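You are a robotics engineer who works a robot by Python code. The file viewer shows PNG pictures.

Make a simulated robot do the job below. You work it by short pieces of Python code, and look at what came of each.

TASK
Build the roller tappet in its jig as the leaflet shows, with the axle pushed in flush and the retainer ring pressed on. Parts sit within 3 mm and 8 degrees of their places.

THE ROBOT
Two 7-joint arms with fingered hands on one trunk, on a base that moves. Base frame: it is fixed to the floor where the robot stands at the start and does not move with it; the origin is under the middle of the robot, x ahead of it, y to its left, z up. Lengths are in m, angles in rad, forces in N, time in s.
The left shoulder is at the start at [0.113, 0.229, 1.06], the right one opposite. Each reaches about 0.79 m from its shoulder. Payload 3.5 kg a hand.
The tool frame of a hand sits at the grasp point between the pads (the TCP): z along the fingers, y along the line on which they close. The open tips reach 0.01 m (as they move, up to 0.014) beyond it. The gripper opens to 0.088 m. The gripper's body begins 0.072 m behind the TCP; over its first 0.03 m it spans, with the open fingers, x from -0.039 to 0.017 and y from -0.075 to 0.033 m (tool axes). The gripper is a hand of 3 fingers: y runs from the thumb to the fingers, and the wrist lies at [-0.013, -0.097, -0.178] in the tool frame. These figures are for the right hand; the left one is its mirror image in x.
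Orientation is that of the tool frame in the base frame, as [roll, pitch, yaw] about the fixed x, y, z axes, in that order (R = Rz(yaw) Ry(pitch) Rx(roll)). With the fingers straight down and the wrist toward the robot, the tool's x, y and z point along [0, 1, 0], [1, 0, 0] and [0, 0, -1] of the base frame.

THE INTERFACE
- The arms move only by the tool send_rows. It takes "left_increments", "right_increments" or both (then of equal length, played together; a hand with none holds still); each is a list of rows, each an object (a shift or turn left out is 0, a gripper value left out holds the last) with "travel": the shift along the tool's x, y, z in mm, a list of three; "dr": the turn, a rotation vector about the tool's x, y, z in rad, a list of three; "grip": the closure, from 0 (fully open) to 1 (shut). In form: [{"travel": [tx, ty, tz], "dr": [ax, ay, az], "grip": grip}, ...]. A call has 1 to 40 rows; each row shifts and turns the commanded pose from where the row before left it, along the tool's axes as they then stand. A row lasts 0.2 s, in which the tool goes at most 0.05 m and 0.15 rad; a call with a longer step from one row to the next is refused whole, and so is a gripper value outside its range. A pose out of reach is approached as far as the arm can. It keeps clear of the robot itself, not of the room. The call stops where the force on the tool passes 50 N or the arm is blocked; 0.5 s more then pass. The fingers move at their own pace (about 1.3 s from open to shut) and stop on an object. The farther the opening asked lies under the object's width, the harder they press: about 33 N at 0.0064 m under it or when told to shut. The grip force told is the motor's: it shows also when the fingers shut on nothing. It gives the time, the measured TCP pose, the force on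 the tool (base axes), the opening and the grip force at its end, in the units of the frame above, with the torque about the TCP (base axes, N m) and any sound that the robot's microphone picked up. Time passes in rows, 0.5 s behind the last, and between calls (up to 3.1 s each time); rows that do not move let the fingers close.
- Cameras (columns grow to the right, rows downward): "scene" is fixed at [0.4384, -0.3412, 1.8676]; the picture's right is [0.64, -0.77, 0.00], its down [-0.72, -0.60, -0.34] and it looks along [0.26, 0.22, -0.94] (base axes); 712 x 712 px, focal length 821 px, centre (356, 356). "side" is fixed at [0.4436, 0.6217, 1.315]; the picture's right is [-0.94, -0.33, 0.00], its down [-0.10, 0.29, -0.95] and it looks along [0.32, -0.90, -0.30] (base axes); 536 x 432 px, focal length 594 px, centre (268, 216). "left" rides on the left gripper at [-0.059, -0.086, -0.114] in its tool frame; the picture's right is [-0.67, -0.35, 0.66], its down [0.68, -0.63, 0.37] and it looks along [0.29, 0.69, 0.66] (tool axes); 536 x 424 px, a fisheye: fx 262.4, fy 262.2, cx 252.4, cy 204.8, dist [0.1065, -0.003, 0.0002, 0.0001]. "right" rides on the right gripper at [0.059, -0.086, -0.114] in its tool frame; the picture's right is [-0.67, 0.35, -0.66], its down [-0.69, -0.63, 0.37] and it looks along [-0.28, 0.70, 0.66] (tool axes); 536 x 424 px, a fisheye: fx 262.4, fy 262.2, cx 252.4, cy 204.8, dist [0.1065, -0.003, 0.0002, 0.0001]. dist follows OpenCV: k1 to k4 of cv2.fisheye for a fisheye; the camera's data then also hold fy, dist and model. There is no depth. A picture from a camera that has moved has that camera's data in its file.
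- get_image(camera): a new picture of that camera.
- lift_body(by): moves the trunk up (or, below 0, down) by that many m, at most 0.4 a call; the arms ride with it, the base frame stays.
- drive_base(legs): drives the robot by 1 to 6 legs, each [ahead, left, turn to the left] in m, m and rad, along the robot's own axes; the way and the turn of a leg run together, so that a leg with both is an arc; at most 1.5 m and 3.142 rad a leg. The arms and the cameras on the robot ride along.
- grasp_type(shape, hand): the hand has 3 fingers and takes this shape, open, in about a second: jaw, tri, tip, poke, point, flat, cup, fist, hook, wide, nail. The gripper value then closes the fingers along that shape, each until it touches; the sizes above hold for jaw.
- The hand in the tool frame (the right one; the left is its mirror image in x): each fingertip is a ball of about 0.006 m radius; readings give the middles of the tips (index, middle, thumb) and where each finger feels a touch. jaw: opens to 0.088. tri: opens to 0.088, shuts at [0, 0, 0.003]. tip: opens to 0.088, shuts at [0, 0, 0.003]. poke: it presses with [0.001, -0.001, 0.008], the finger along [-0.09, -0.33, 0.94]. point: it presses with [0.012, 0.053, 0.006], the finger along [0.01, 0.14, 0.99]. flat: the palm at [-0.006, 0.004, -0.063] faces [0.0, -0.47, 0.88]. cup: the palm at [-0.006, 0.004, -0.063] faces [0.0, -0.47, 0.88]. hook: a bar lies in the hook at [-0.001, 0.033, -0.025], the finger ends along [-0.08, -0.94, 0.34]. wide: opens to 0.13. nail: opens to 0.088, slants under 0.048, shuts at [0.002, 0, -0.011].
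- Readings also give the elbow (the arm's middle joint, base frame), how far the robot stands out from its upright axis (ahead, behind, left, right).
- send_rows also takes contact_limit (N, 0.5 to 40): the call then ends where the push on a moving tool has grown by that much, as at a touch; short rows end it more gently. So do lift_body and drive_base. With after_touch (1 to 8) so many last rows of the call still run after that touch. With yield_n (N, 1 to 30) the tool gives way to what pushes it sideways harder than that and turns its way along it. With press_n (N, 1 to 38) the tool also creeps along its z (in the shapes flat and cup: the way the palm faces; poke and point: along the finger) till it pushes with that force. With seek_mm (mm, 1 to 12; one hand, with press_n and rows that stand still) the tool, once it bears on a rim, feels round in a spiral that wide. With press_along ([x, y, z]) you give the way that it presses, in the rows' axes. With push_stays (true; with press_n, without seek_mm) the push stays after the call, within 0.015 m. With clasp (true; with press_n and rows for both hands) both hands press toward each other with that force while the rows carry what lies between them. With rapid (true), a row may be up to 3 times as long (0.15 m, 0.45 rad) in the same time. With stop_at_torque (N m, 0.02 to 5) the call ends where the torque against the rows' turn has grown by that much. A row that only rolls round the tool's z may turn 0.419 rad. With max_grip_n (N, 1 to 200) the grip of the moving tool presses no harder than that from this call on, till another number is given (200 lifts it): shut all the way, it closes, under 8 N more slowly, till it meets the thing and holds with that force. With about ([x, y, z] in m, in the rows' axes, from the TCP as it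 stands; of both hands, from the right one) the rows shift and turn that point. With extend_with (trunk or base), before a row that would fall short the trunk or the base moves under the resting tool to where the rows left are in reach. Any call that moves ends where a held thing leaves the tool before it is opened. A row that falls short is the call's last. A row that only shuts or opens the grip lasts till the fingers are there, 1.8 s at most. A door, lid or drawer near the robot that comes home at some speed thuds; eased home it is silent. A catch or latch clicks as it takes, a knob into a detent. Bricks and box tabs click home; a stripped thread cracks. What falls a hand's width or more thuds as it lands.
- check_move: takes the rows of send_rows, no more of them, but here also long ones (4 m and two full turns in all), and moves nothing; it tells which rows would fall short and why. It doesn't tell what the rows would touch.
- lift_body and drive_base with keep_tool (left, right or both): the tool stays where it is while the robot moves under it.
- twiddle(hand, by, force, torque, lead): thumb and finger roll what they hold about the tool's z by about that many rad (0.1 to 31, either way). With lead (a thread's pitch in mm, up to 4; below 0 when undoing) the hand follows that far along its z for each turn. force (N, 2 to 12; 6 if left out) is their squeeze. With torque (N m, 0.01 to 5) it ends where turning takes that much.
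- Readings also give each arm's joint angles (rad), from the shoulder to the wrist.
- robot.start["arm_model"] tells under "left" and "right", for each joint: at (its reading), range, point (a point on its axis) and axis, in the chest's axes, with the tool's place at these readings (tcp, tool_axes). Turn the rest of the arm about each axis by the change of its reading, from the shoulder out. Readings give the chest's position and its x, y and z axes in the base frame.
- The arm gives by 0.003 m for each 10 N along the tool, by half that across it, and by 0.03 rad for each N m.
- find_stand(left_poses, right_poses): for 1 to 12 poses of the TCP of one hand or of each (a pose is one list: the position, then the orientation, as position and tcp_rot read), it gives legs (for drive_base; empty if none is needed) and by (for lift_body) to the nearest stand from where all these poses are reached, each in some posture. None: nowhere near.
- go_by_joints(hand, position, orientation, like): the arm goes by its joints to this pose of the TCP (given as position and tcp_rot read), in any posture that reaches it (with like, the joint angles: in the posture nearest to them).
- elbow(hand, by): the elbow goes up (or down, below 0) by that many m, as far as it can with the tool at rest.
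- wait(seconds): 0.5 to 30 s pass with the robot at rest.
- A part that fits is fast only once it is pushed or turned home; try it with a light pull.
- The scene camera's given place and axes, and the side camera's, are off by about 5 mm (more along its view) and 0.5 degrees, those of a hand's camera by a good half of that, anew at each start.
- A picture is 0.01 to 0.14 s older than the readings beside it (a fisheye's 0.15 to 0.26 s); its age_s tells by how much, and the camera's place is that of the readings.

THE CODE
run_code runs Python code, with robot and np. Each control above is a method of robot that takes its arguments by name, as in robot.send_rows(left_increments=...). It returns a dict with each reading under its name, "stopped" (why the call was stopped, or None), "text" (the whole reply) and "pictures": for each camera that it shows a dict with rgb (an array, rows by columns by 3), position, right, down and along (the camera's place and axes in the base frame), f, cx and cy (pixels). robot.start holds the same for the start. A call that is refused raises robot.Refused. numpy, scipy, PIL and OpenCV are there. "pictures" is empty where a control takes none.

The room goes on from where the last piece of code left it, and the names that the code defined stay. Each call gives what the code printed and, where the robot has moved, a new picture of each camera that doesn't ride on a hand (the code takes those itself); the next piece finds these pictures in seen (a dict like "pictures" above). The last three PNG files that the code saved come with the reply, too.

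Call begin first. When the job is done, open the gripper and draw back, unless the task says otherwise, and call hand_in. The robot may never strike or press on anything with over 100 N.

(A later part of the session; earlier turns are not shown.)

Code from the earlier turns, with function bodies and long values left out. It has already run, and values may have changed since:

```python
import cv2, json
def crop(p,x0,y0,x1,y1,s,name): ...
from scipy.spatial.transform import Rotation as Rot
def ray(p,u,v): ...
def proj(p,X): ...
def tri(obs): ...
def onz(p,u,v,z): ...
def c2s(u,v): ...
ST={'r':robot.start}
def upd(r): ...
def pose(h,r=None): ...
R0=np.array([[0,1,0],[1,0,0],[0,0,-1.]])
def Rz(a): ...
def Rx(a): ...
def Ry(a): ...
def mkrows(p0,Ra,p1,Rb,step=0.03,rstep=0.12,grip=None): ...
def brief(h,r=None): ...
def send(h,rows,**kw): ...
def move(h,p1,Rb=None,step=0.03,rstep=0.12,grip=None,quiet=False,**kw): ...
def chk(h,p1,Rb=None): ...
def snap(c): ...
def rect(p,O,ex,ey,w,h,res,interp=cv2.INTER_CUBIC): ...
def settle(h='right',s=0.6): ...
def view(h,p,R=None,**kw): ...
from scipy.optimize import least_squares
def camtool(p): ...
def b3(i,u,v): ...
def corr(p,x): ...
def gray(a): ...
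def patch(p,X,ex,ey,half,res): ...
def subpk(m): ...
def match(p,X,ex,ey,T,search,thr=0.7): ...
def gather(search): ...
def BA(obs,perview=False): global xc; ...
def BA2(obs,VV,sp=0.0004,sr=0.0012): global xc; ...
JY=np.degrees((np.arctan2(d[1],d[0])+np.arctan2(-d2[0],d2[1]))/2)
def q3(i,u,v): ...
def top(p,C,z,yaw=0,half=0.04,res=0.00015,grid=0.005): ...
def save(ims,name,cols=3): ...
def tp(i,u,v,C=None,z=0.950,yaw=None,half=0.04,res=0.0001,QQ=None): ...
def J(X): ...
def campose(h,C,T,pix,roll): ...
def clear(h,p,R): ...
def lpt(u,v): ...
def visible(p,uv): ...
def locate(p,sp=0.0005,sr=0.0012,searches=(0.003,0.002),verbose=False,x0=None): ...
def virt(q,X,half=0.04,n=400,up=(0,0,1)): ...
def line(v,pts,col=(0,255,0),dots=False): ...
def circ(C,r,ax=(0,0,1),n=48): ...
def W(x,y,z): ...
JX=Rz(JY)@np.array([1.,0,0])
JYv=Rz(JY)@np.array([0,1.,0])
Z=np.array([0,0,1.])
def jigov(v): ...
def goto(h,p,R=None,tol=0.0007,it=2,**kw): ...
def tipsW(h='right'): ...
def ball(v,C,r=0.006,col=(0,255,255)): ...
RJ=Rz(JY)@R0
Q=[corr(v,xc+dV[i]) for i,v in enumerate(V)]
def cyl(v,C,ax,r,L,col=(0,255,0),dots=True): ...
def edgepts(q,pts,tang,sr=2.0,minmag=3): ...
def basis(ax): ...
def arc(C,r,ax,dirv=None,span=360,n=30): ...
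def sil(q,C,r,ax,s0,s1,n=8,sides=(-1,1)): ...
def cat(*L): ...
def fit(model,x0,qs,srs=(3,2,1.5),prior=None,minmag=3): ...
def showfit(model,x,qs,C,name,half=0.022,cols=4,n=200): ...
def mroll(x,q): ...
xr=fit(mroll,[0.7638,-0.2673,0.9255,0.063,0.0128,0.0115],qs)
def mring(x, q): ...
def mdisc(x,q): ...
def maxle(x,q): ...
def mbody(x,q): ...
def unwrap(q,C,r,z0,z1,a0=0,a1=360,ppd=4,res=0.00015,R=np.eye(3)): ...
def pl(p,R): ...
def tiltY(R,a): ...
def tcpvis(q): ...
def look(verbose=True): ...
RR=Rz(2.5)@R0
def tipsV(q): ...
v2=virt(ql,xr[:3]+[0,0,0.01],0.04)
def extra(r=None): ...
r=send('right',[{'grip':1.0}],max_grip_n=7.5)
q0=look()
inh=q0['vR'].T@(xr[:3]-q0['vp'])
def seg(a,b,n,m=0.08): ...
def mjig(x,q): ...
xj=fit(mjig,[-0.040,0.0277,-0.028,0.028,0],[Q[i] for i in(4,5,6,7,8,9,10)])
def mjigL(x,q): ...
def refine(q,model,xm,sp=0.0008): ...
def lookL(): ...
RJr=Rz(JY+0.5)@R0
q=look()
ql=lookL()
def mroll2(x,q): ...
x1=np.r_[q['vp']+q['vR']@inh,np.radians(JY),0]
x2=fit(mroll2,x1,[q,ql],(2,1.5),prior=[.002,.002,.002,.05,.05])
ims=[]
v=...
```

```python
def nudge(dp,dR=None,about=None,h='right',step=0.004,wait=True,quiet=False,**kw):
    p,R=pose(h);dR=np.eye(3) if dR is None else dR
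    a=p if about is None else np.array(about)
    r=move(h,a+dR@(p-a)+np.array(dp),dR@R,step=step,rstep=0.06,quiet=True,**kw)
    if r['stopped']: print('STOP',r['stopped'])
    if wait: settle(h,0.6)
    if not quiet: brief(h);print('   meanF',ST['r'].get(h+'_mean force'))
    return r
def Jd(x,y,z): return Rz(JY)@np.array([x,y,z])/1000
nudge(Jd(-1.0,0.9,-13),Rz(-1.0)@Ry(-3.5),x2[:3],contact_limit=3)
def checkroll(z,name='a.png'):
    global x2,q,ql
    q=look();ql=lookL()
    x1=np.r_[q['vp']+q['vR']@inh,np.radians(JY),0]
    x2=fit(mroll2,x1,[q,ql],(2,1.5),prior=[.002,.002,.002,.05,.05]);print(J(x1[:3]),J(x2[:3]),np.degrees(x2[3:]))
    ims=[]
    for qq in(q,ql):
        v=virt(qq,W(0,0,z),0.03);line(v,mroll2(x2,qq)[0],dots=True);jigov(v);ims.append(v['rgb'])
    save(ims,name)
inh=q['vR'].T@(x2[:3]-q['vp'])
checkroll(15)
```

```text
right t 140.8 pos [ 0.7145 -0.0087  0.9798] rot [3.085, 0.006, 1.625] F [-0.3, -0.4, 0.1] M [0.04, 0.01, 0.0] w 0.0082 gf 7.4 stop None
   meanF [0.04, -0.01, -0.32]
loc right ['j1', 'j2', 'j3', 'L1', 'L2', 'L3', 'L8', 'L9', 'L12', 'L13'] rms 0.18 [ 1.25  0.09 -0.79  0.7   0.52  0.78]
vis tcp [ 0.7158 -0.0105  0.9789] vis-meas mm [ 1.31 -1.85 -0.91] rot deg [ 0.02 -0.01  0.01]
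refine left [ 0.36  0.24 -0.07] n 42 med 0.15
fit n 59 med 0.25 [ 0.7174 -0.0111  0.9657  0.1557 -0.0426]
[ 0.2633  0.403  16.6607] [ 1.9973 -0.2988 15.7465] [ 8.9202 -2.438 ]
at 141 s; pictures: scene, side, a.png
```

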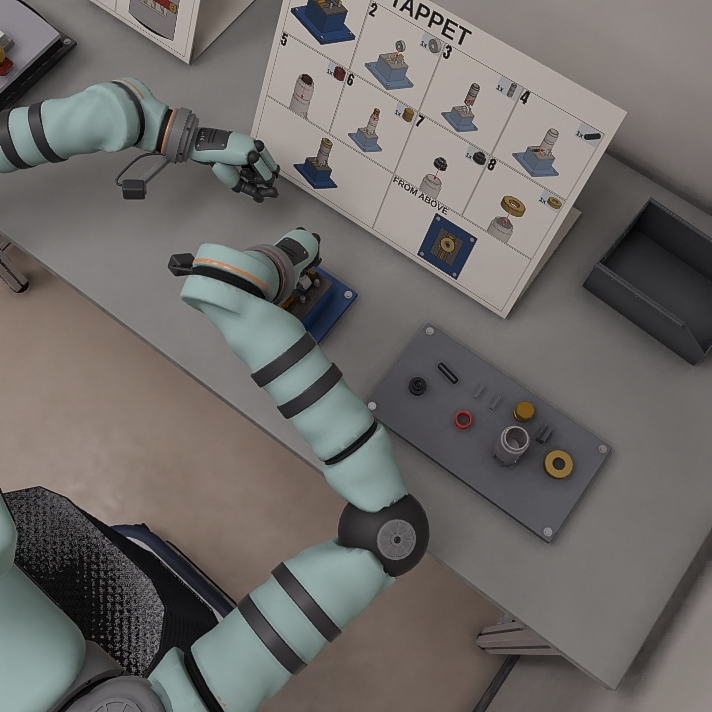

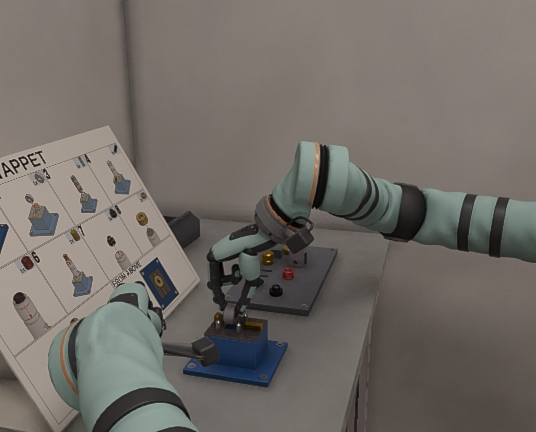

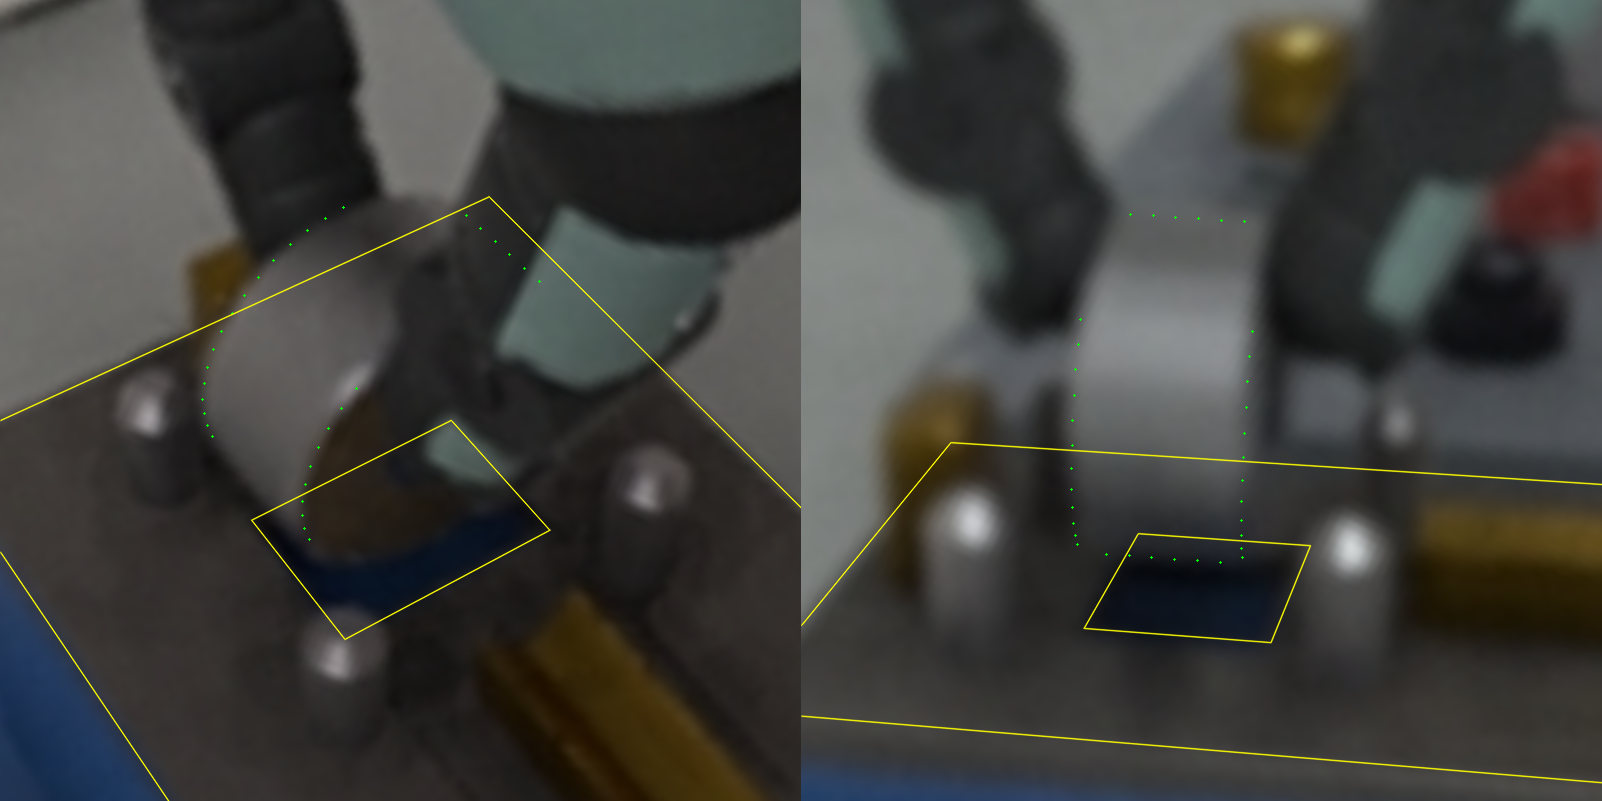

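```python
nudge(Jd(-0.7,0.0,0),quiet=True)
nudge(Jd(0,0,-5),step=0.0012,contact_limit=2.5);extra()
checkroll(12)
```

```text
right t 143.7 pos [ 0.7146 -0.0102  0.975 ] rot [3.085, 0.006, 1.625] F [-0.2, -0.4, 0.3] M [0.02, 0.0, 0.03] w 0.0083 gf 7.8 stop None
   meanF [0.14, 0.34, -0.09]
   right_mean force: [0.14, 0.34, -0.09]
   right_fingertips: [[-0.0003, 0.0102, 0.0029], [-0.0068, -0.0019, -0.0484], [0.0012, -0.01, 0.0021]]
   right_touch: [[0.0005, 0.0063, 0.0029], -, [0.0012, -0.0069, 0.0031]]
loc right ['j1', 'j2', 'j3', 'L1', 'L2', 'L3', 'L5', 'L8', 'L9', 'L12', 'L13'] rms 0.19 [ 0.3   0.25  0.23 -0.16  1.04  1.41]
vis tcp [ 0.7144 -0.0109  0.9746] vis-meas mm [-0.21 -0.66 -0.38] rot deg [ 0.06 -0.01  0.03]
refine left [ 0.33  0.42 -0.03] n 43 med 0.19
fit n 61 med 0.24 [ 0.7163 -0.0112  0.9614  0.1433 -0.0743]
[-1.1721  0.1883 12.3813] [ 0.9675 -0.329  11.4024] [ 8.2105 -4.2586]
at 144 s; pictures: scene, side, a.png
```

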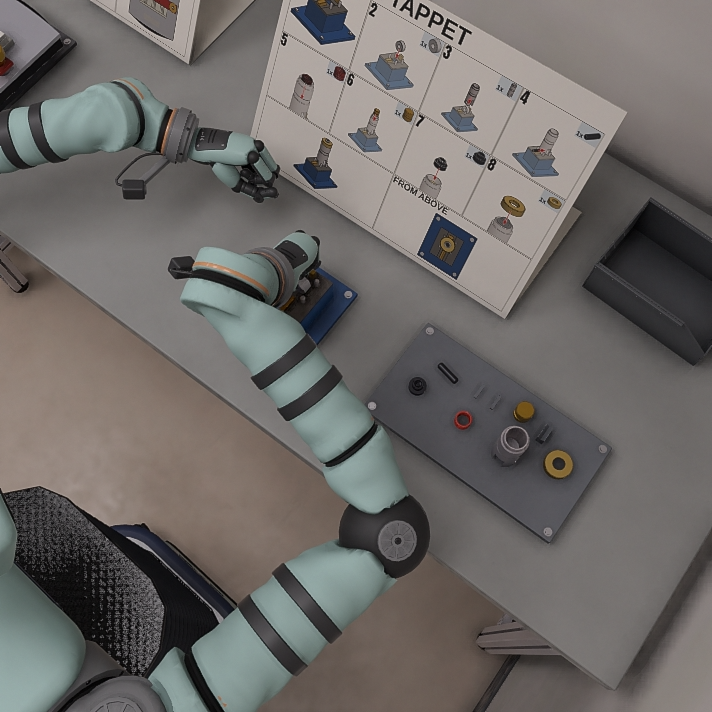

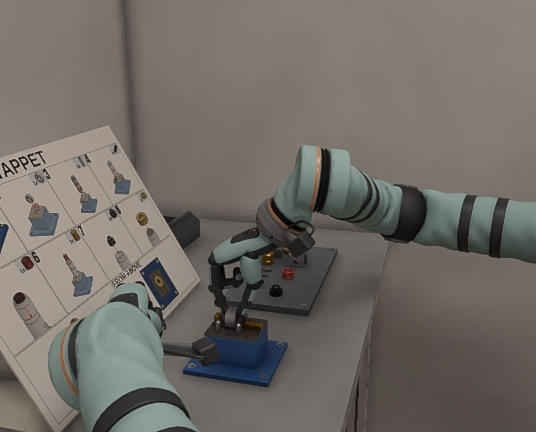

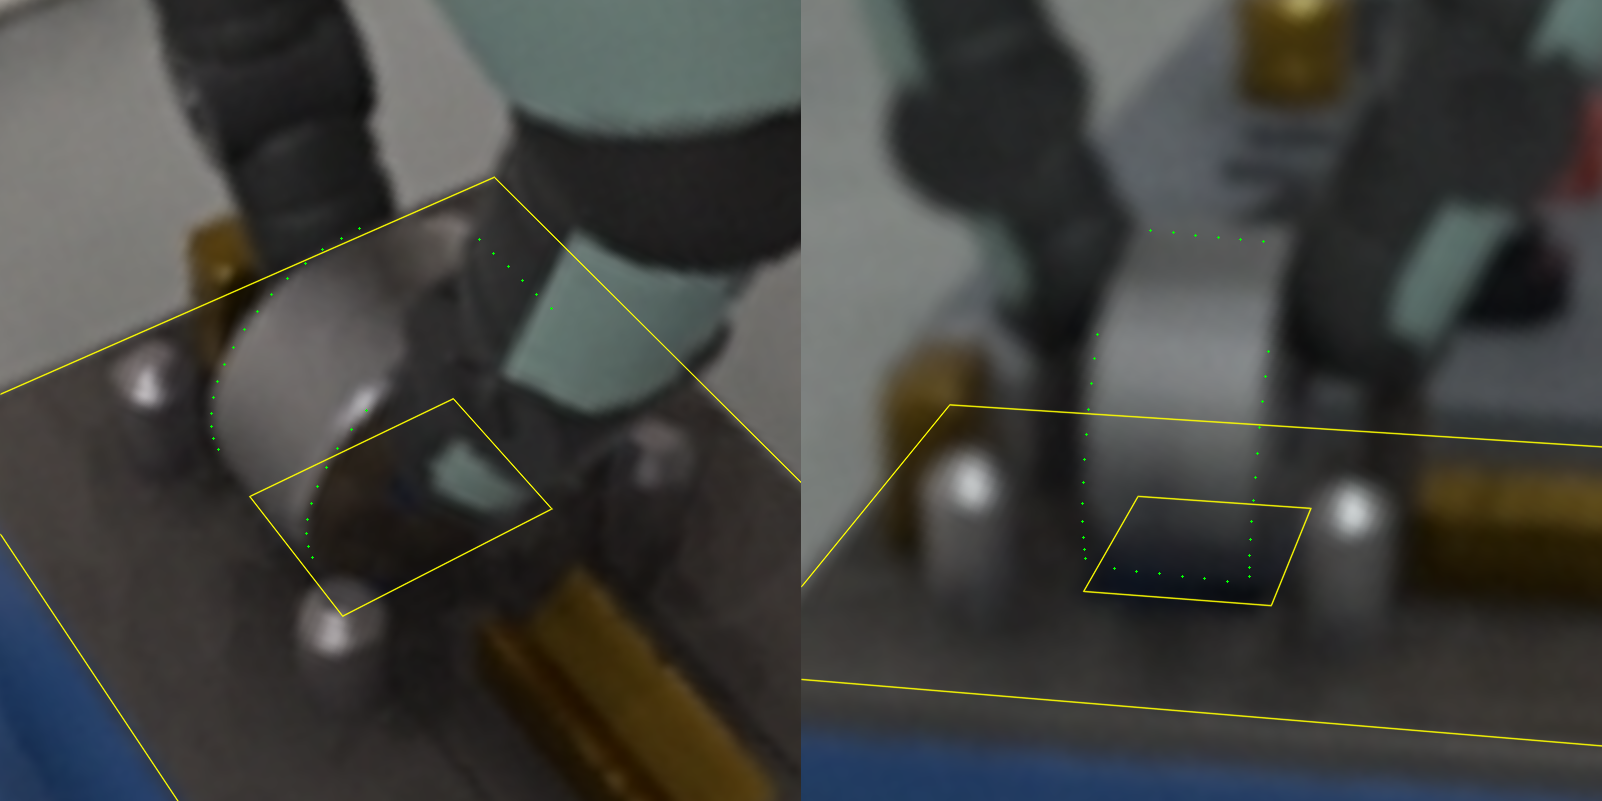

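```python
nudge(Jd(0.2,0,-1.6),step=0.0008,contact_limit=2.0)
r=send('right',[{'grip':0.81}]);settle();brief('right');extra()
ql=lookL();v0=virt(ql,W(0,0,12),0.03,260)
nudge(Jd(0,0,30),step=0.004,contact_limit=4)
move('right',W(25,-45,55),RJ);settle()
q=look();ql=lookL()
def mroll3(x,q):
    C=x[:3];ax=Rz(np.degrees(x[3]))@[1,0,0];r,w=0.0128,0.0122;d=q['position']-C
    if q['cam']=='left': d=Rot.from_rotvec(ax*np.radians(25)).apply(d)
    return cat(arc(C-ax*w/2,r,ax,d,100,16),arc(C+ax*w/2,r,ax,d,120,16))
x2=fit(mroll3,np.r_[W(0,0,9.3),np.radians(JY)],[q,ql],(2,1.5));print(J(x2[:3]),np.degrees(x2[3]))
ims=[v0['rgb']]
for qq in(q,ql):
    v=virt(qq,W(0,0,10),0.03,260);line(v,mroll3(x2,qq)[0],dots=True);ims.append(v['rgb'])
save(ims,'a.png')
```

```text
STOP stopped in row 3 (right hand): the force on the tool changed by as much as was asked; the commanded pose now lies on the row's line, as far along as the tool got
right t 145.7 pos [ 0.7133 -0.0117  0.975 ] rot [3.085, 0.006, 1.625] F [-0.2, 0.2, 0.9] M [-0.01, 0.0, 0.04] w 0.0083 gf 8.0 stop None
   meanF [-0.44, 0.46, 0.51]
right t 147.4 pos [ 0.7134 -0.0118  0.9747] rot [3.085, 0.006, 1.625] F [0.3, -0.2, -0.3] M [0.0, -0.02, 0.04] w 0.0148 gf 0.0 stop None
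   right_mean force: [0.05, -0.38, 0.34]
   right_fingertips: [[0.0001, 0.0137, 0.0041], [-0.0068, -0.0019, -0.0484], [0.0007, -0.015, 0.0023]]
refine left [ 0.33  0.11 -0.16] n 42 med 0.20
right t 150.0 pos [ 0.714  -0.0107  1.002 ] rot [3.085, 0.006, 1.625] F [0.5, 0.0, -0.2] M [0.01, -0.01, 0.0] w 0.0153 gf 0.1 stop None
   meanF [0.0, -0.05, -0.65]
right t 150.8 pos [ 0.7428 -0.0554  1.0065] rot [3.136, -0.001, 1.633] F [-0.1, -0.2, 0.4] M [0.04, 0.01, 0.0] w 0.0153 gf 0.1 stop None
loc right ['j1', 'j2', 'j3', 'j4', 'L1', 'L2', 'L3', 'L5', 'L8', 'L9', 'L13'] rms 0.07 [-0.23  0.16 -0.12 -0.33 -0.2  -0.93]
vis tcp [ 0.7433 -0.0553  1.0067] vis-meas mm [ 0.64 -0.18  0.07] rot deg [ 0.09 -0.01  0.13]
refine left [-0.35  1.02  0.3 ] n 43 med 0.24
fit n 23 med 0.35 [ 0.7172 -0.0127  0.9584  0.1525]
[ 1.7808 -1.8329  8.4229] 8.738315800564541
at 151 s; pictures: scene, side, a.png
```

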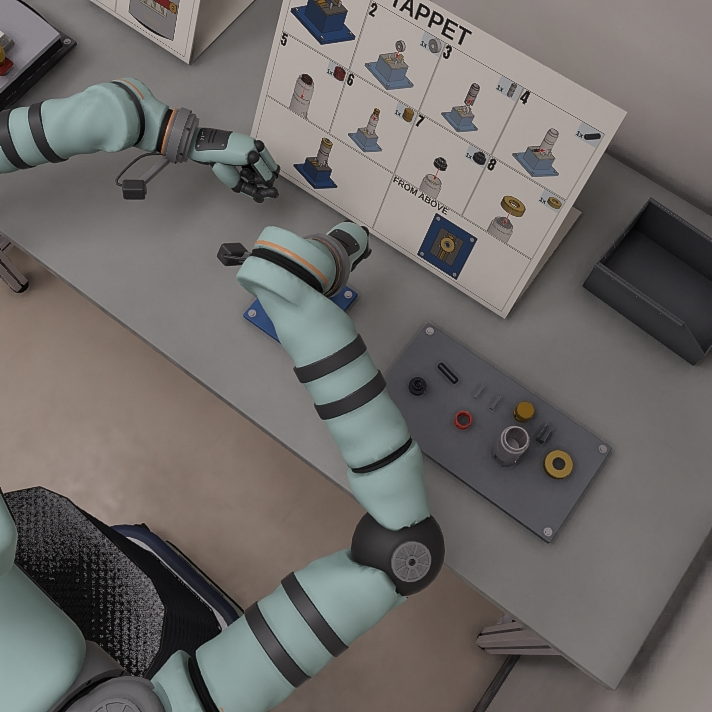

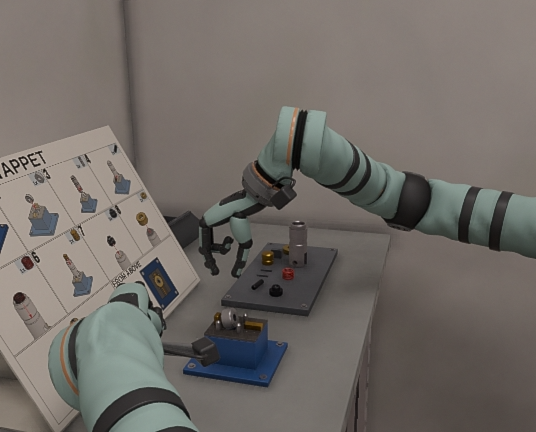

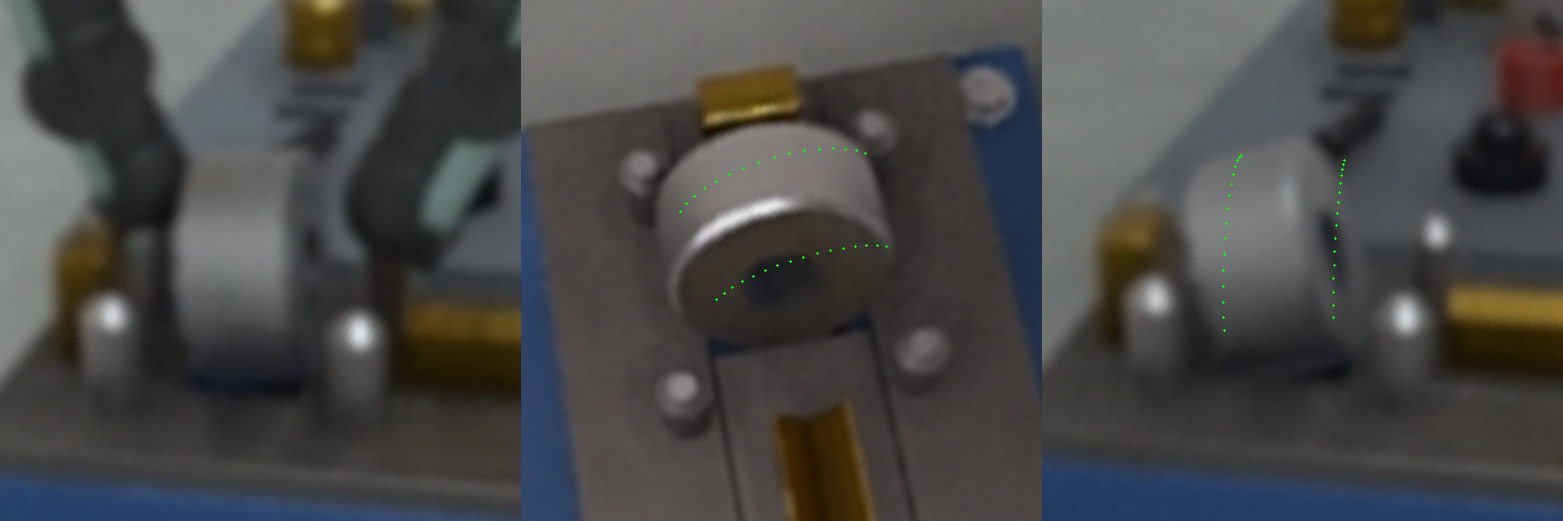

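```python
def mroll4(x,q):
    C=x[:3];ax=Rz(np.degrees(x[3]))@Ry(np.degrees(x[4]))@[1,0,0];r,w=x[5],x[6];d=q['position']-C
    if q['cam']=='left':
        d=Rot.from_rotvec(ax*np.radians(-25)).apply(d)
        return cat(arc(C-ax*w/2,r,ax,d,100,16),arc(C+ax*w/2,r,ax,d,120,16))
    return cat(arc(C-ax*w/2,r,ax,d,360,40),arc(C+ax*w/2,r,ax,d,140,20),sil(q,C,r,ax,-w*.35,w*.35,6))
q1=q
move('right',W(10,-70,60),Rz(30)@RJ);settle();q2=look()
move('right',W(45,-35,50),Rz(-25)@RJ);settle();q3_=look()
qs=[q1,q2,q3_,ql]
x2=fit(mroll4,np.r_[W(3,0,11),np.radians(JY),0.28,0.0128,0.0122],qs,(4,3,2,1.5));print(J(x2[:3]),np.degrees(x2[3:5]))
ims=[]
for qq in qs:
    v=virt(qq,W(0,0,10),0.025,300);line(v,mroll4(x2,qq)[0],dots=True);ims.append(v['rgb'])
save(ims,'a.png',2)
```

```text
right t 152.8 pos [ 0.7297 -0.0792  1.011 ] rot [-3.14, -0.001, 2.153] F [-0.1, 0.0, -0.9] M [-0.01, -0.02, 0.0] w 0.0153 gf 0.1 stop None
loc right ['j1', 'j2', 'j4', 'L0', 'L1', 'L7', 'L8', 'L9', 'L12'] rms 0.07 [ 0.11 -0.1   0.09 -0.68 -0.21  1.18]
vis tcp [ 0.7297 -0.079   1.0097] vis-meas mm [ 0.72  0.32 -1.29] rot deg [-0.07  0.01 -0.11]
right t 155.4 pos [ 0.7638 -0.0424  0.9988] rot [-3.14, 0.006, 1.196] F [0.2, 1.0, 0.1] M [-0.01, -0.01, -0.01] w 0.0153 gf 0.1 stop None
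loc right ['j1', 'j2', 'j3', 'j4', 'L2', 'L3', 'L5', 'L6', 'L8', 'L9', 'L10', 'L11', 'L13'] rms 0.24 [ 1.38  0.6   0.4  -0.2   0.13 -0.31]
vis tcp [ 0.7629 -0.0429  0.9989] vis-meas mm [-0.58 -0.22 -0.12] rot deg [-0.02  0.05  0.  ]
fit n 221 med 0.27 [ 0.7177 -0.0105  0.9608  0.055   0.2814  0.0127  0.0128]
[ 2.3911  0.2838 10.8102] [ 3.1528 16.1219]
at 156 s; pictures: scene, side, a.png
```

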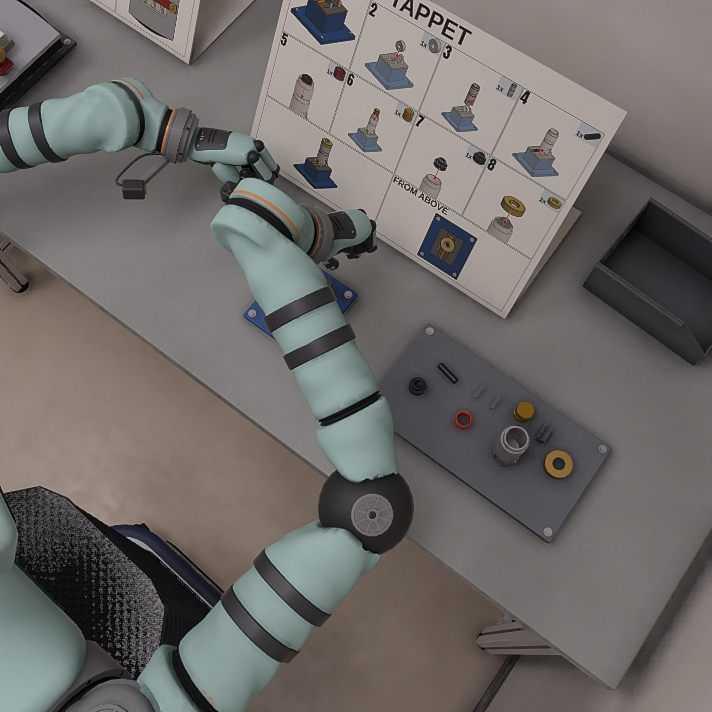

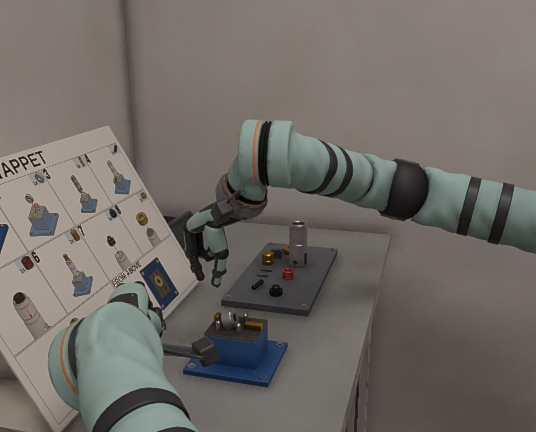

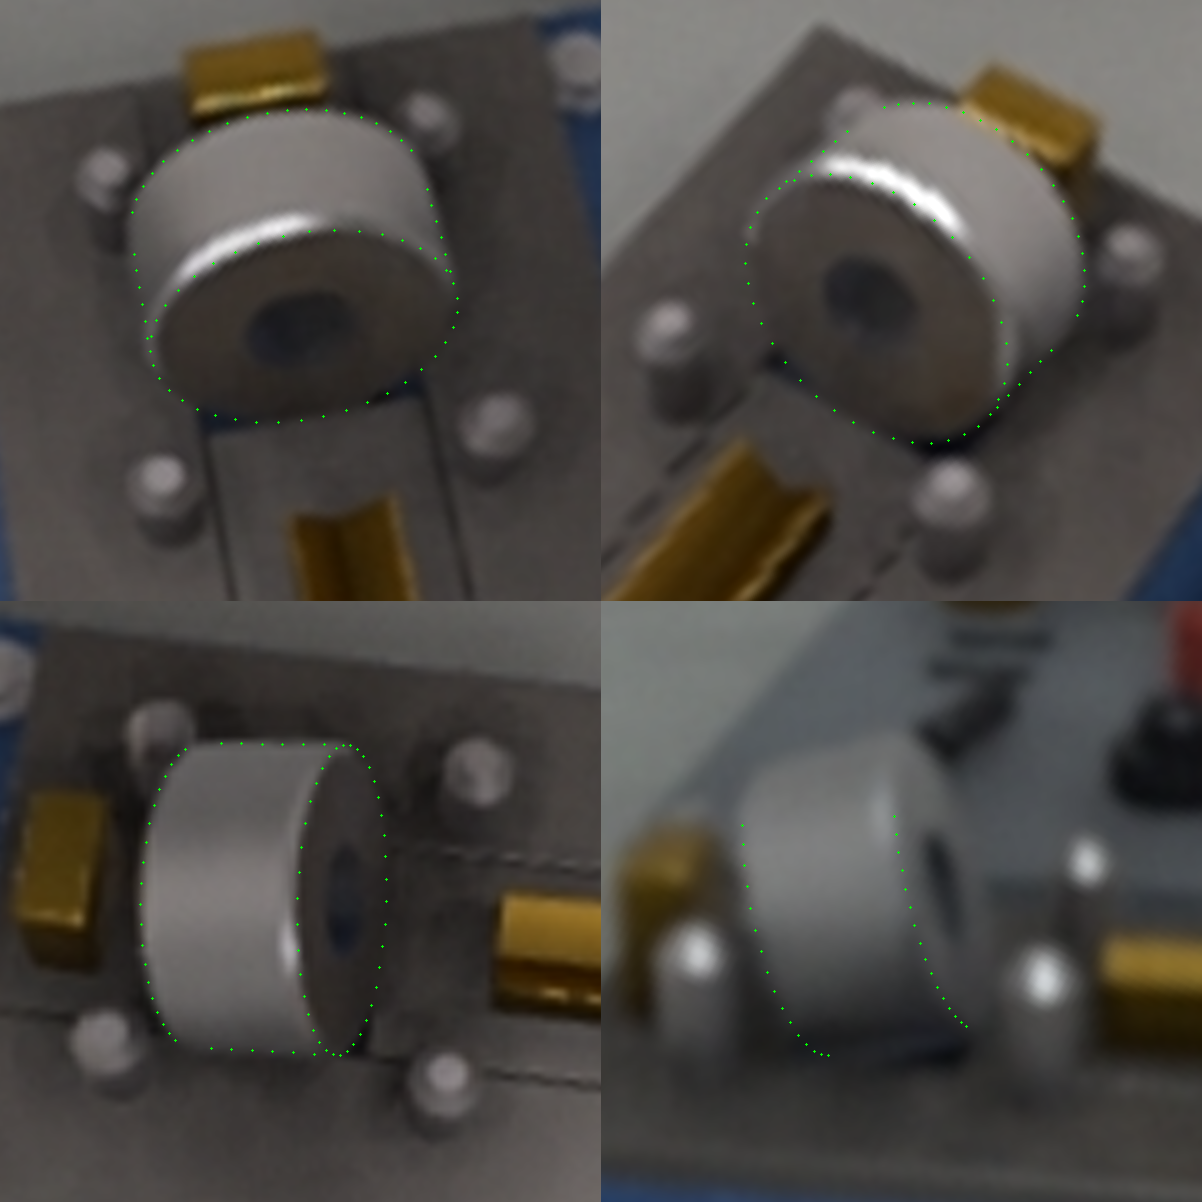

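```python
RJ2=Ry(-2)@RJ
move('right',W(0,0,55),RJ2,grip=0.63,quiet=True)
goto('right',W(-0.8,0.2,36),RJ2,step=0.008)
q=look();e=W(-0.8,0.2,25)-q['vp'];print(e)
nudge(e,step=0.003,contact_limit=3)
q=look();ql=lookL();print([J(t) for t in tipsV(q)])
ims=[]
for qq in (q,ql):
    v=virt(qq,W(0,0,15),0.035,300);ims.append(v['rgb'])
save(ims,'a.png',2)
```

```text
right t 159.1 pos [ 0.7141 -0.0105  0.9852] rot [3.114, 0.002, 1.634] F [0.3, 0.1, 0.8] M [0.02, -0.01, 0.02] w 0.0301 gf 0.1 stop None
loc right ['j1', 'j2', 'j3', 'L1', 'L2', 'L3', 'L8', 'L9', 'L12', 'L13'] rms 0.18 [ 0.51 -0.01  0.4   1.04  0.39  0.61]
vis tcp [ 0.715  -0.0109  0.986 ] vis-meas mm [ 0.86 -0.36  0.77] rot deg [-0.11 -0.09 -0.07]
[-0.0004  0.     -0.011 ]
right t 160.9 pos [ 0.7137 -0.0111  0.9751] rot [3.114, 0.002, 1.634] F [-0.4, -0.2, 1.7] M [0.02, 0.03, -0.03] w 0.0301 gf 0.1 stop None
   meanF [-0.13, -0.07, -0.1]
loc right ['j1', 'j2', 'j3', 'L1', 'L2', 'L3', 'L5', 'L8', 'L9', 'L12', 'L13'] rms 0.22 [-0.06  0.76  0.67 -0.1   0.37  0.08]
vis tcp [ 0.7149 -0.0114  0.975 ] vis-meas mm [ 1.15 -0.29 -0.11] rot deg [-0.07 -0.04 -0.04]
refine left [ 0.33  0.23 -0.13] n 44 med 0.31
[array([21.5799, -0.2083, 21.7108]), array([-4.4441, -7.154 , 64.7193]), array([-23.0339,  -0.0876,  21.6495])]
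at 161 s; pictures: scene, side, a.png
```

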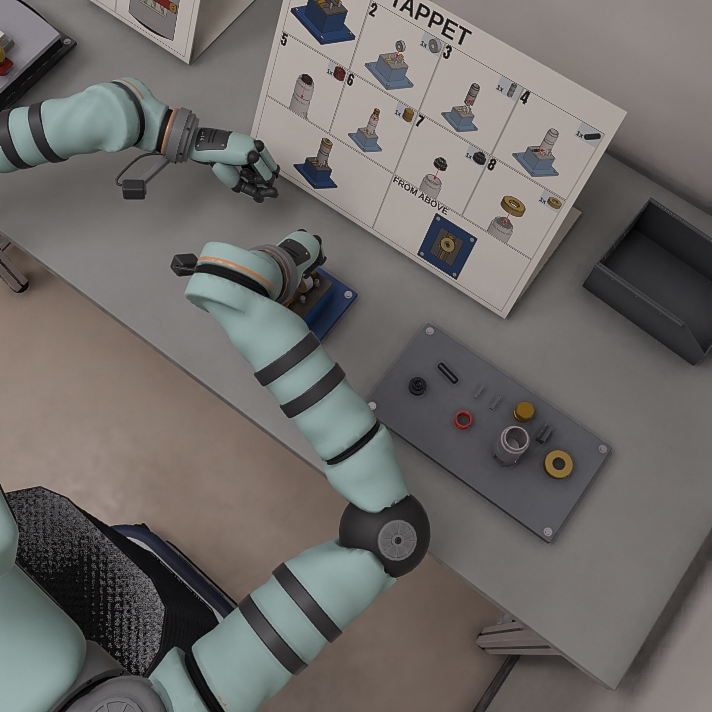

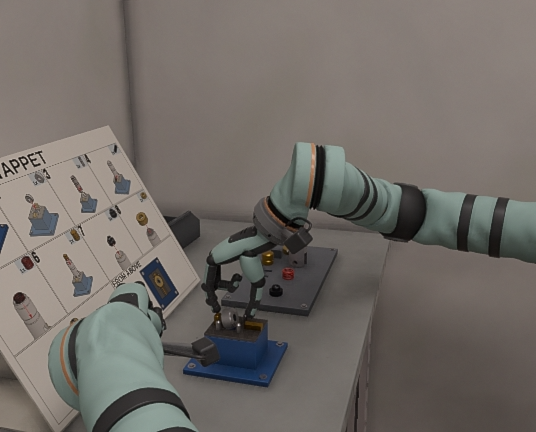

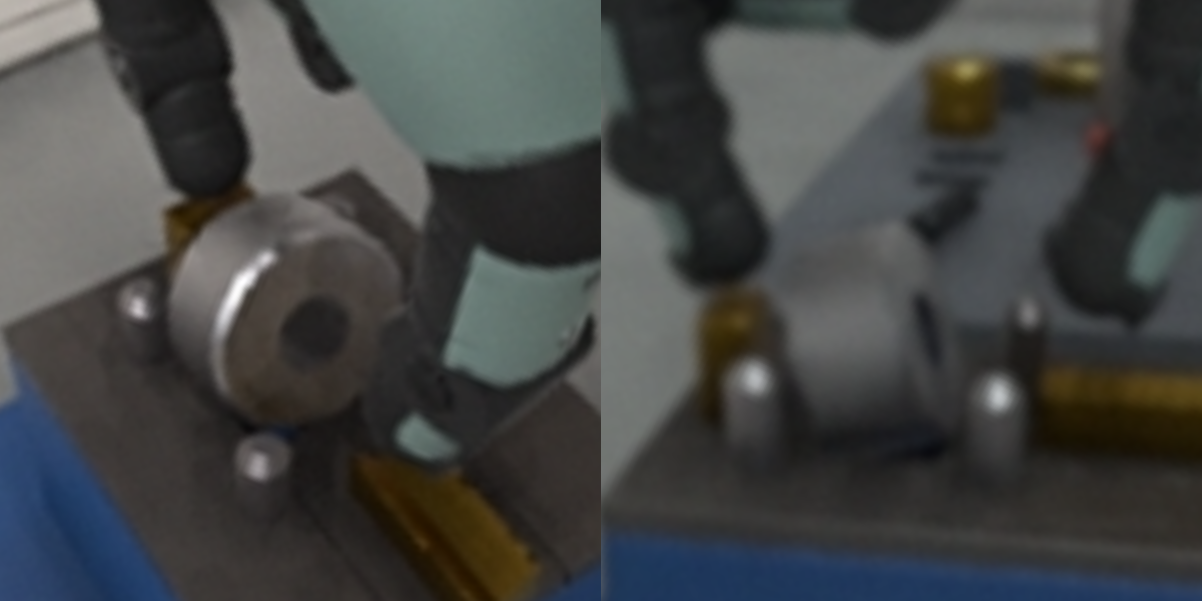

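```python
send('right',[{'grip':0.70},{'grip':0.70},{'grip':0.75},{'grip':0.75}],max_grip_n=6)
ql0=lookL()
r=send('right',[{'grip':1.0}],max_grip_n=6);settle();brief('right');extra()
q=look();ql=lookL();print([J(t) for t in tipsV(q)])
ims=[]
for qq in (ql0,q,ql):
    v=virt(qq,W(0,0,13),0.028,260);ims.append(v['rgb'])
save(ims,'a.png',3)
```

```text
refine left [-0.15  0.94  0.29] n 44 med 0.20
right t 163.9 pos [ 0.7137 -0.0111  0.975 ] rot [3.114, 0.002, 1.634] F [0.3, -0.5, 0.4] M [0.03, 0.0, 0.0] w 0.0092 gf 5.7 stop None
   right_mean force: [0.32, -0.2, -0.11]
   right_fingertips: [[0.0009, 0.0096, 0.0042], [-0.0069, -0.0036, -0.0453], [-0.0003, -0.0115, 0.0022]]
   right_touch: [[0.0007, 0.0061, 0.0028], -, [0.0001, -0.0072, 0.0021]]
loc right ['j1', 'j2', 'j3', 'L1', 'L2', 'L3', 'L5', 'L8', 'L9', 'L12', 'L13'] rms 0.21 [-0.05  0.7   0.72 -0.16  0.38  0.02]
vis tcp [ 0.7149 -0.0114  0.9749] vis-meas mm [ 1.22 -0.28 -0.11] rot deg [-0.07 -0.04 -0.04]
refine left [ 0.16  0.42 -0.02] n 43 med 0.29
[array([ 9.26  ,  0.5002, 20.9576]), array([-5.3304, -7.1308, 70.0923]), array([-11.8886,  -0.6843,  22.3662])]
at 164 s; pictures: scene, side, a.png
```

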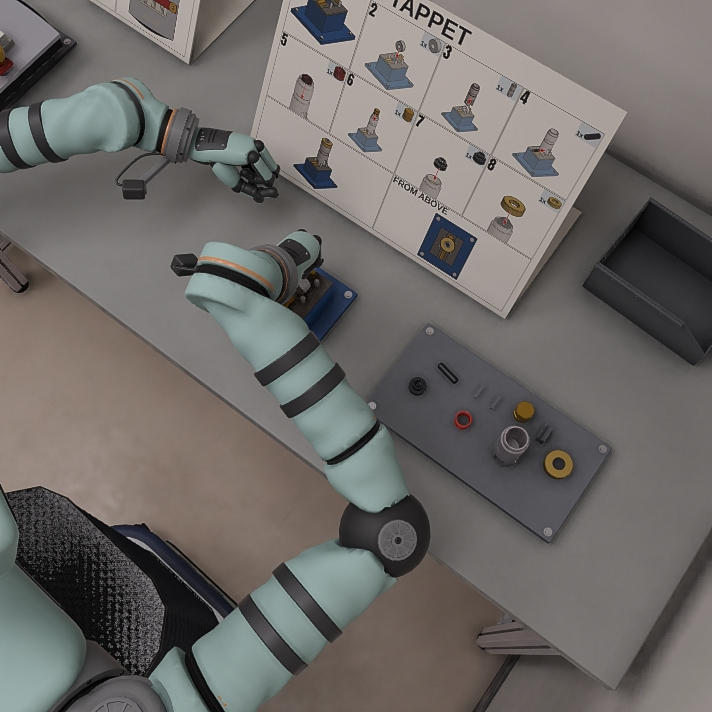

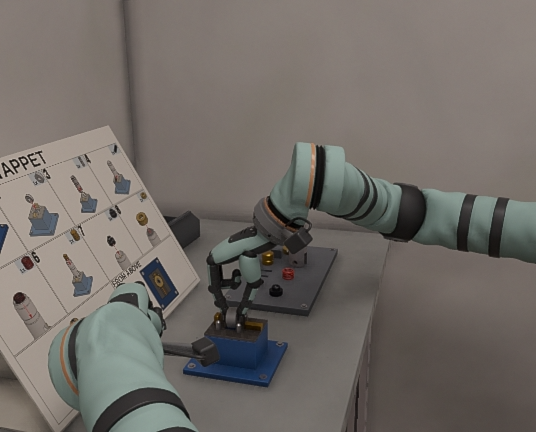

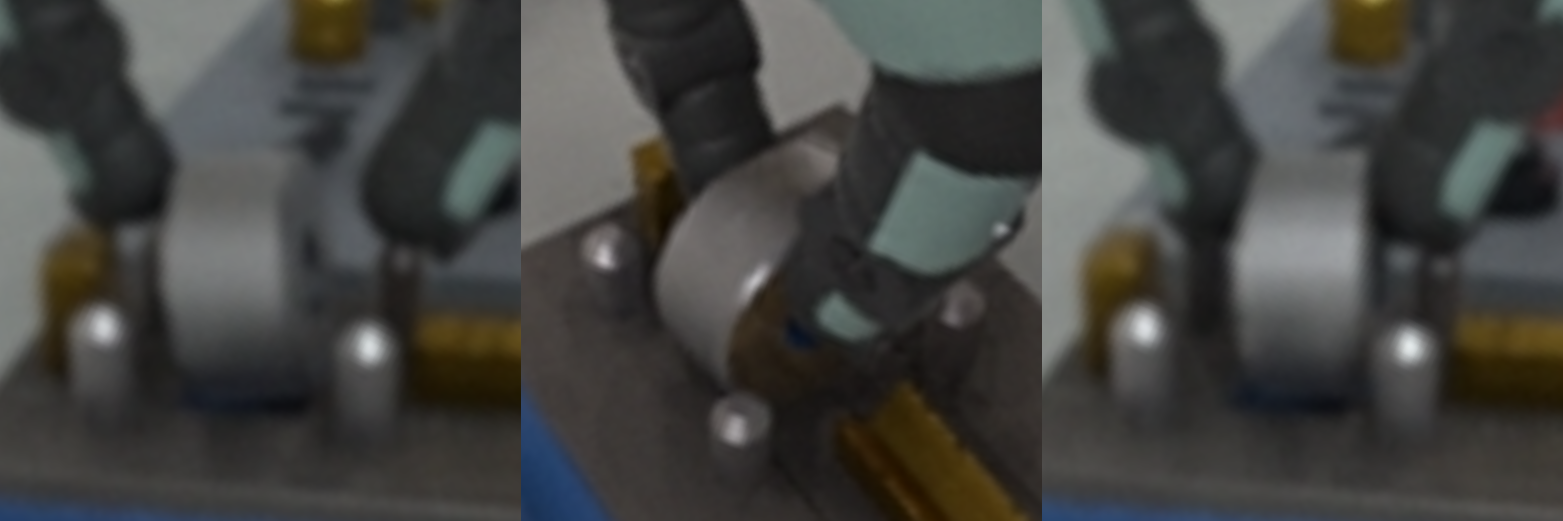

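```python
nudge(Jd(0,0,0.8),quiet=True,wait=False)
nudge(Jd(1.3,0,0))
q=look();ql=lookL();print(J(q['vp']))
ims=[virt(ql,W(0,0,10),0.022,260)['rgb']]
nudge(Jd(0,0,-4.8),step=0.0008,contact_limit=2.5)
q=look();ql=lookL();print(J(q['vp']))
for qq in (q,ql):
    v=virt(qq,W(0,0,10),0.022,260);ims.append(v['rgb'])
save(ims,'a.png',3)
```

```text
right t 165.4 pos [ 0.7149 -0.011   0.9757] rot [3.114, 0.002, 1.634] F [-0.2, -0.4, 0.4] M [0.0, 0.0, 0.0] w 0.0087 gf 6.4 stop None
   meanF [0.24, 0.12, -0.36]
loc right ['j1', 'j2', 'j3', 'L1', 'L2', 'L3', 'L5', 'L8', 'L9', 'L12', 'L13'] rms 0.19 [-0.09  0.03  0.23 -0.03  0.5   1.59]
vis tcp [ 0.7164 -0.0112  0.976 ] vis-meas mm [ 1.47 -0.18  0.29] rot deg [-0.06 -0.09 -0.01]
refine left [-0.13  1.1   0.3 ] n 45 med 0.25
[ 1.0049 -0.2698 25.9934]
STOP stopped in row 6 (right hand): the force on the tool changed by as much as was asked; the commanded pose now lies on the row's line, as far along as the tool got
right t 167.7 pos [ 0.7158 -0.0095  0.9737] rot [3.114, 0.002, 1.634] F [-0.4, -0.1, 1.7] M [-0.03, 0.0, 0.0] w 0.0084 gf 6.4 stop None
   meanF [0.21, 0.01, 1.69]
loc right ['j1', 'j2', 'j3', 'L1', 'L2', 'L3', 'L5', 'L8', 'L9', 'L12', 'L13'] rms 0.21 [ 0.07  0.39 -0.36  0.69 -0.16  1.05]
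vis tcp [ 0.7161 -0.0103  0.9744] vis-meas mm [ 0.28 -0.77  0.67] rot deg [-0.12 -0.01 -0.05]
refine left [-0.19  1.27  0.48] n 44 med 0.20
[ 0.7746  0.654  24.3653]
at 168 s; pictures: scene, side, a.png
```

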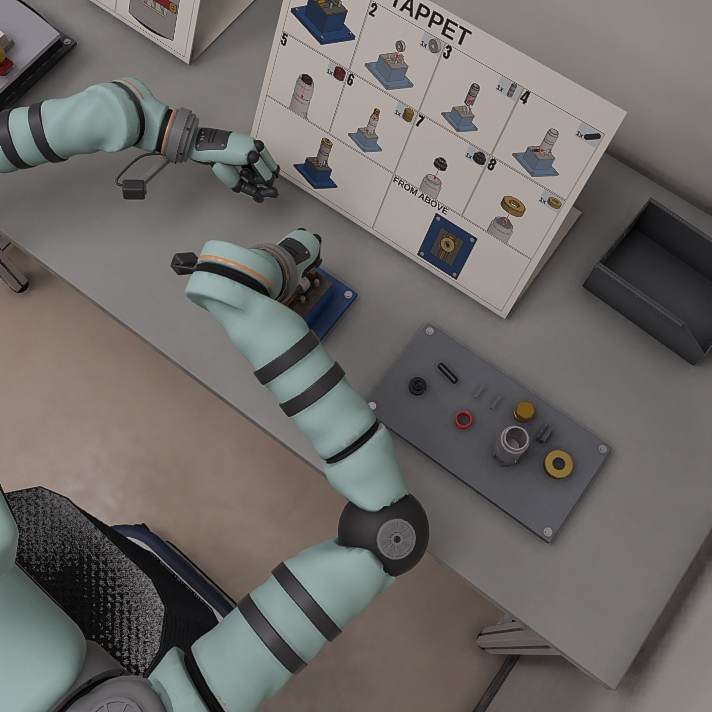

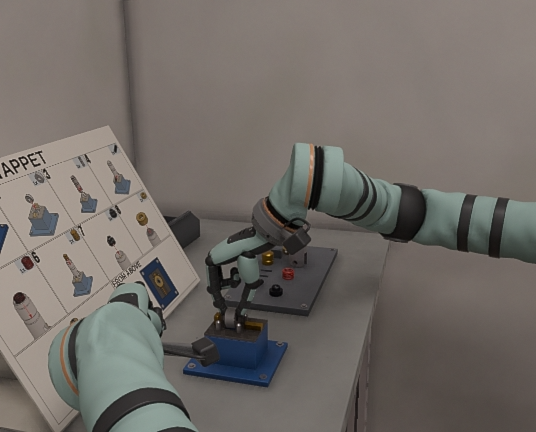

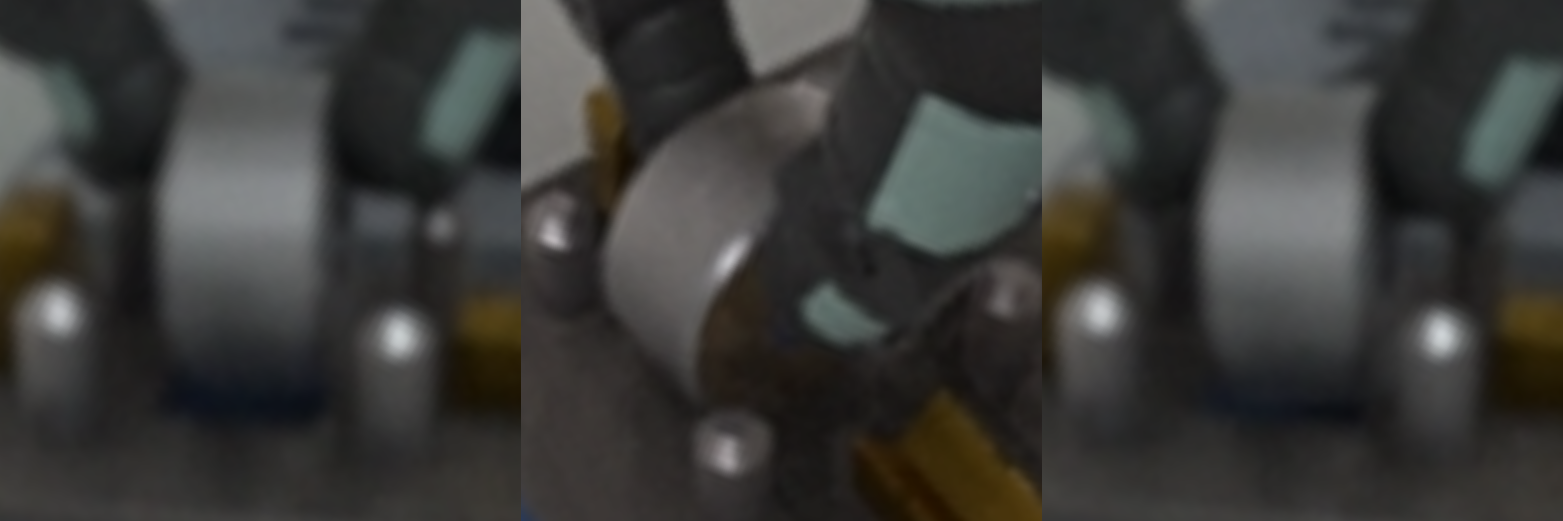

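```python
def mpins(x,q):
    L=[]
    for sx in(-1,1):
        for sy in(-1,1):
            C=W(1000*(x[0]+sx*x[2]),1000*(x[1]+sy*x[2]),0)
            L.append(sil(q,C,x[3],Z,0.002,0.009,6))
    return cat(*L)
xpin=fit(mpins,[0,0,0.0137,0.003],[Q[i] for i in(5,6,7,9,10,11)],(2,1.5),minmag=2)
def mpock(x,q):
    x0,x1,y0,y1=x*1000
    return cat(seg(W(x0,y0,.4),W(x1,y0,.4),10,.15),seg(W(x0,y1,.4),W(x1,y1,.4),10,.15),seg(W(x1,y0,.4),W(x1,y1,.4),14,.12),seg(W(x0,y0,.4),W(x0,y1,.4),14,.12))
xpo=fit(mpock,[-0.007,0.007,-0.0097,0.0097],[Q[i] for i in(4,5,6,7,8,9,10)],(1.5,1))
def mnear(x,q):
    return cat(*[sil(q,W(1000*(xpin[0]+sx*xpin[2]),1000*(xpin[1]+xpin[2]),0),xpin[3],Z,0.003,0.010,8) for sx in(-1,1)])
ql2=refine(ql,mnear,None,0.0005)
def plane(q,O,ex,ey,half,res,grid=0.005,gain=1.8):
    im,_=patch(q,O,ex,ey,half,res);im=np.clip(im*gain,0,255).astype(np.uint8);n=(im.shape[0]-1)//2
    for a in np.arange(-int(half/grid),int(half/grid)+1):
        for b in np.arange(-int(half/grid),int(half/grid)+1):
            cv2.circle(im,(int(round(n+a*grid/res)),int(round(n+b*grid/res))),2,(0,255,0) if (a and b) else (255,0,0),-1)
    return im
save([plane(ql2,W(0,13,10),-JX,-Z,0.02,0.00005),plane(ql2,W(0,0,10),-JX,-Z,0.02,0.00005)],'a.png')
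save([plane(q,W(-6.5,0,10),-JYv,-Z,0.02,0.00005),plane(q,W(6.5,0,10),-JYv,-Z,0.02,0.00005)],'b.png')
```

```text
fit n 216 med 0.26 [0.0006 0.0001 0.0137 0.0028]
fit n 332 med 0.16 [-0.0071  0.007  -0.0099  0.01  ]
refine left [ 1.36 -4.46 -0.  ] n 22 med 0.20
at 168 s; pictures: a.png, b.png
```

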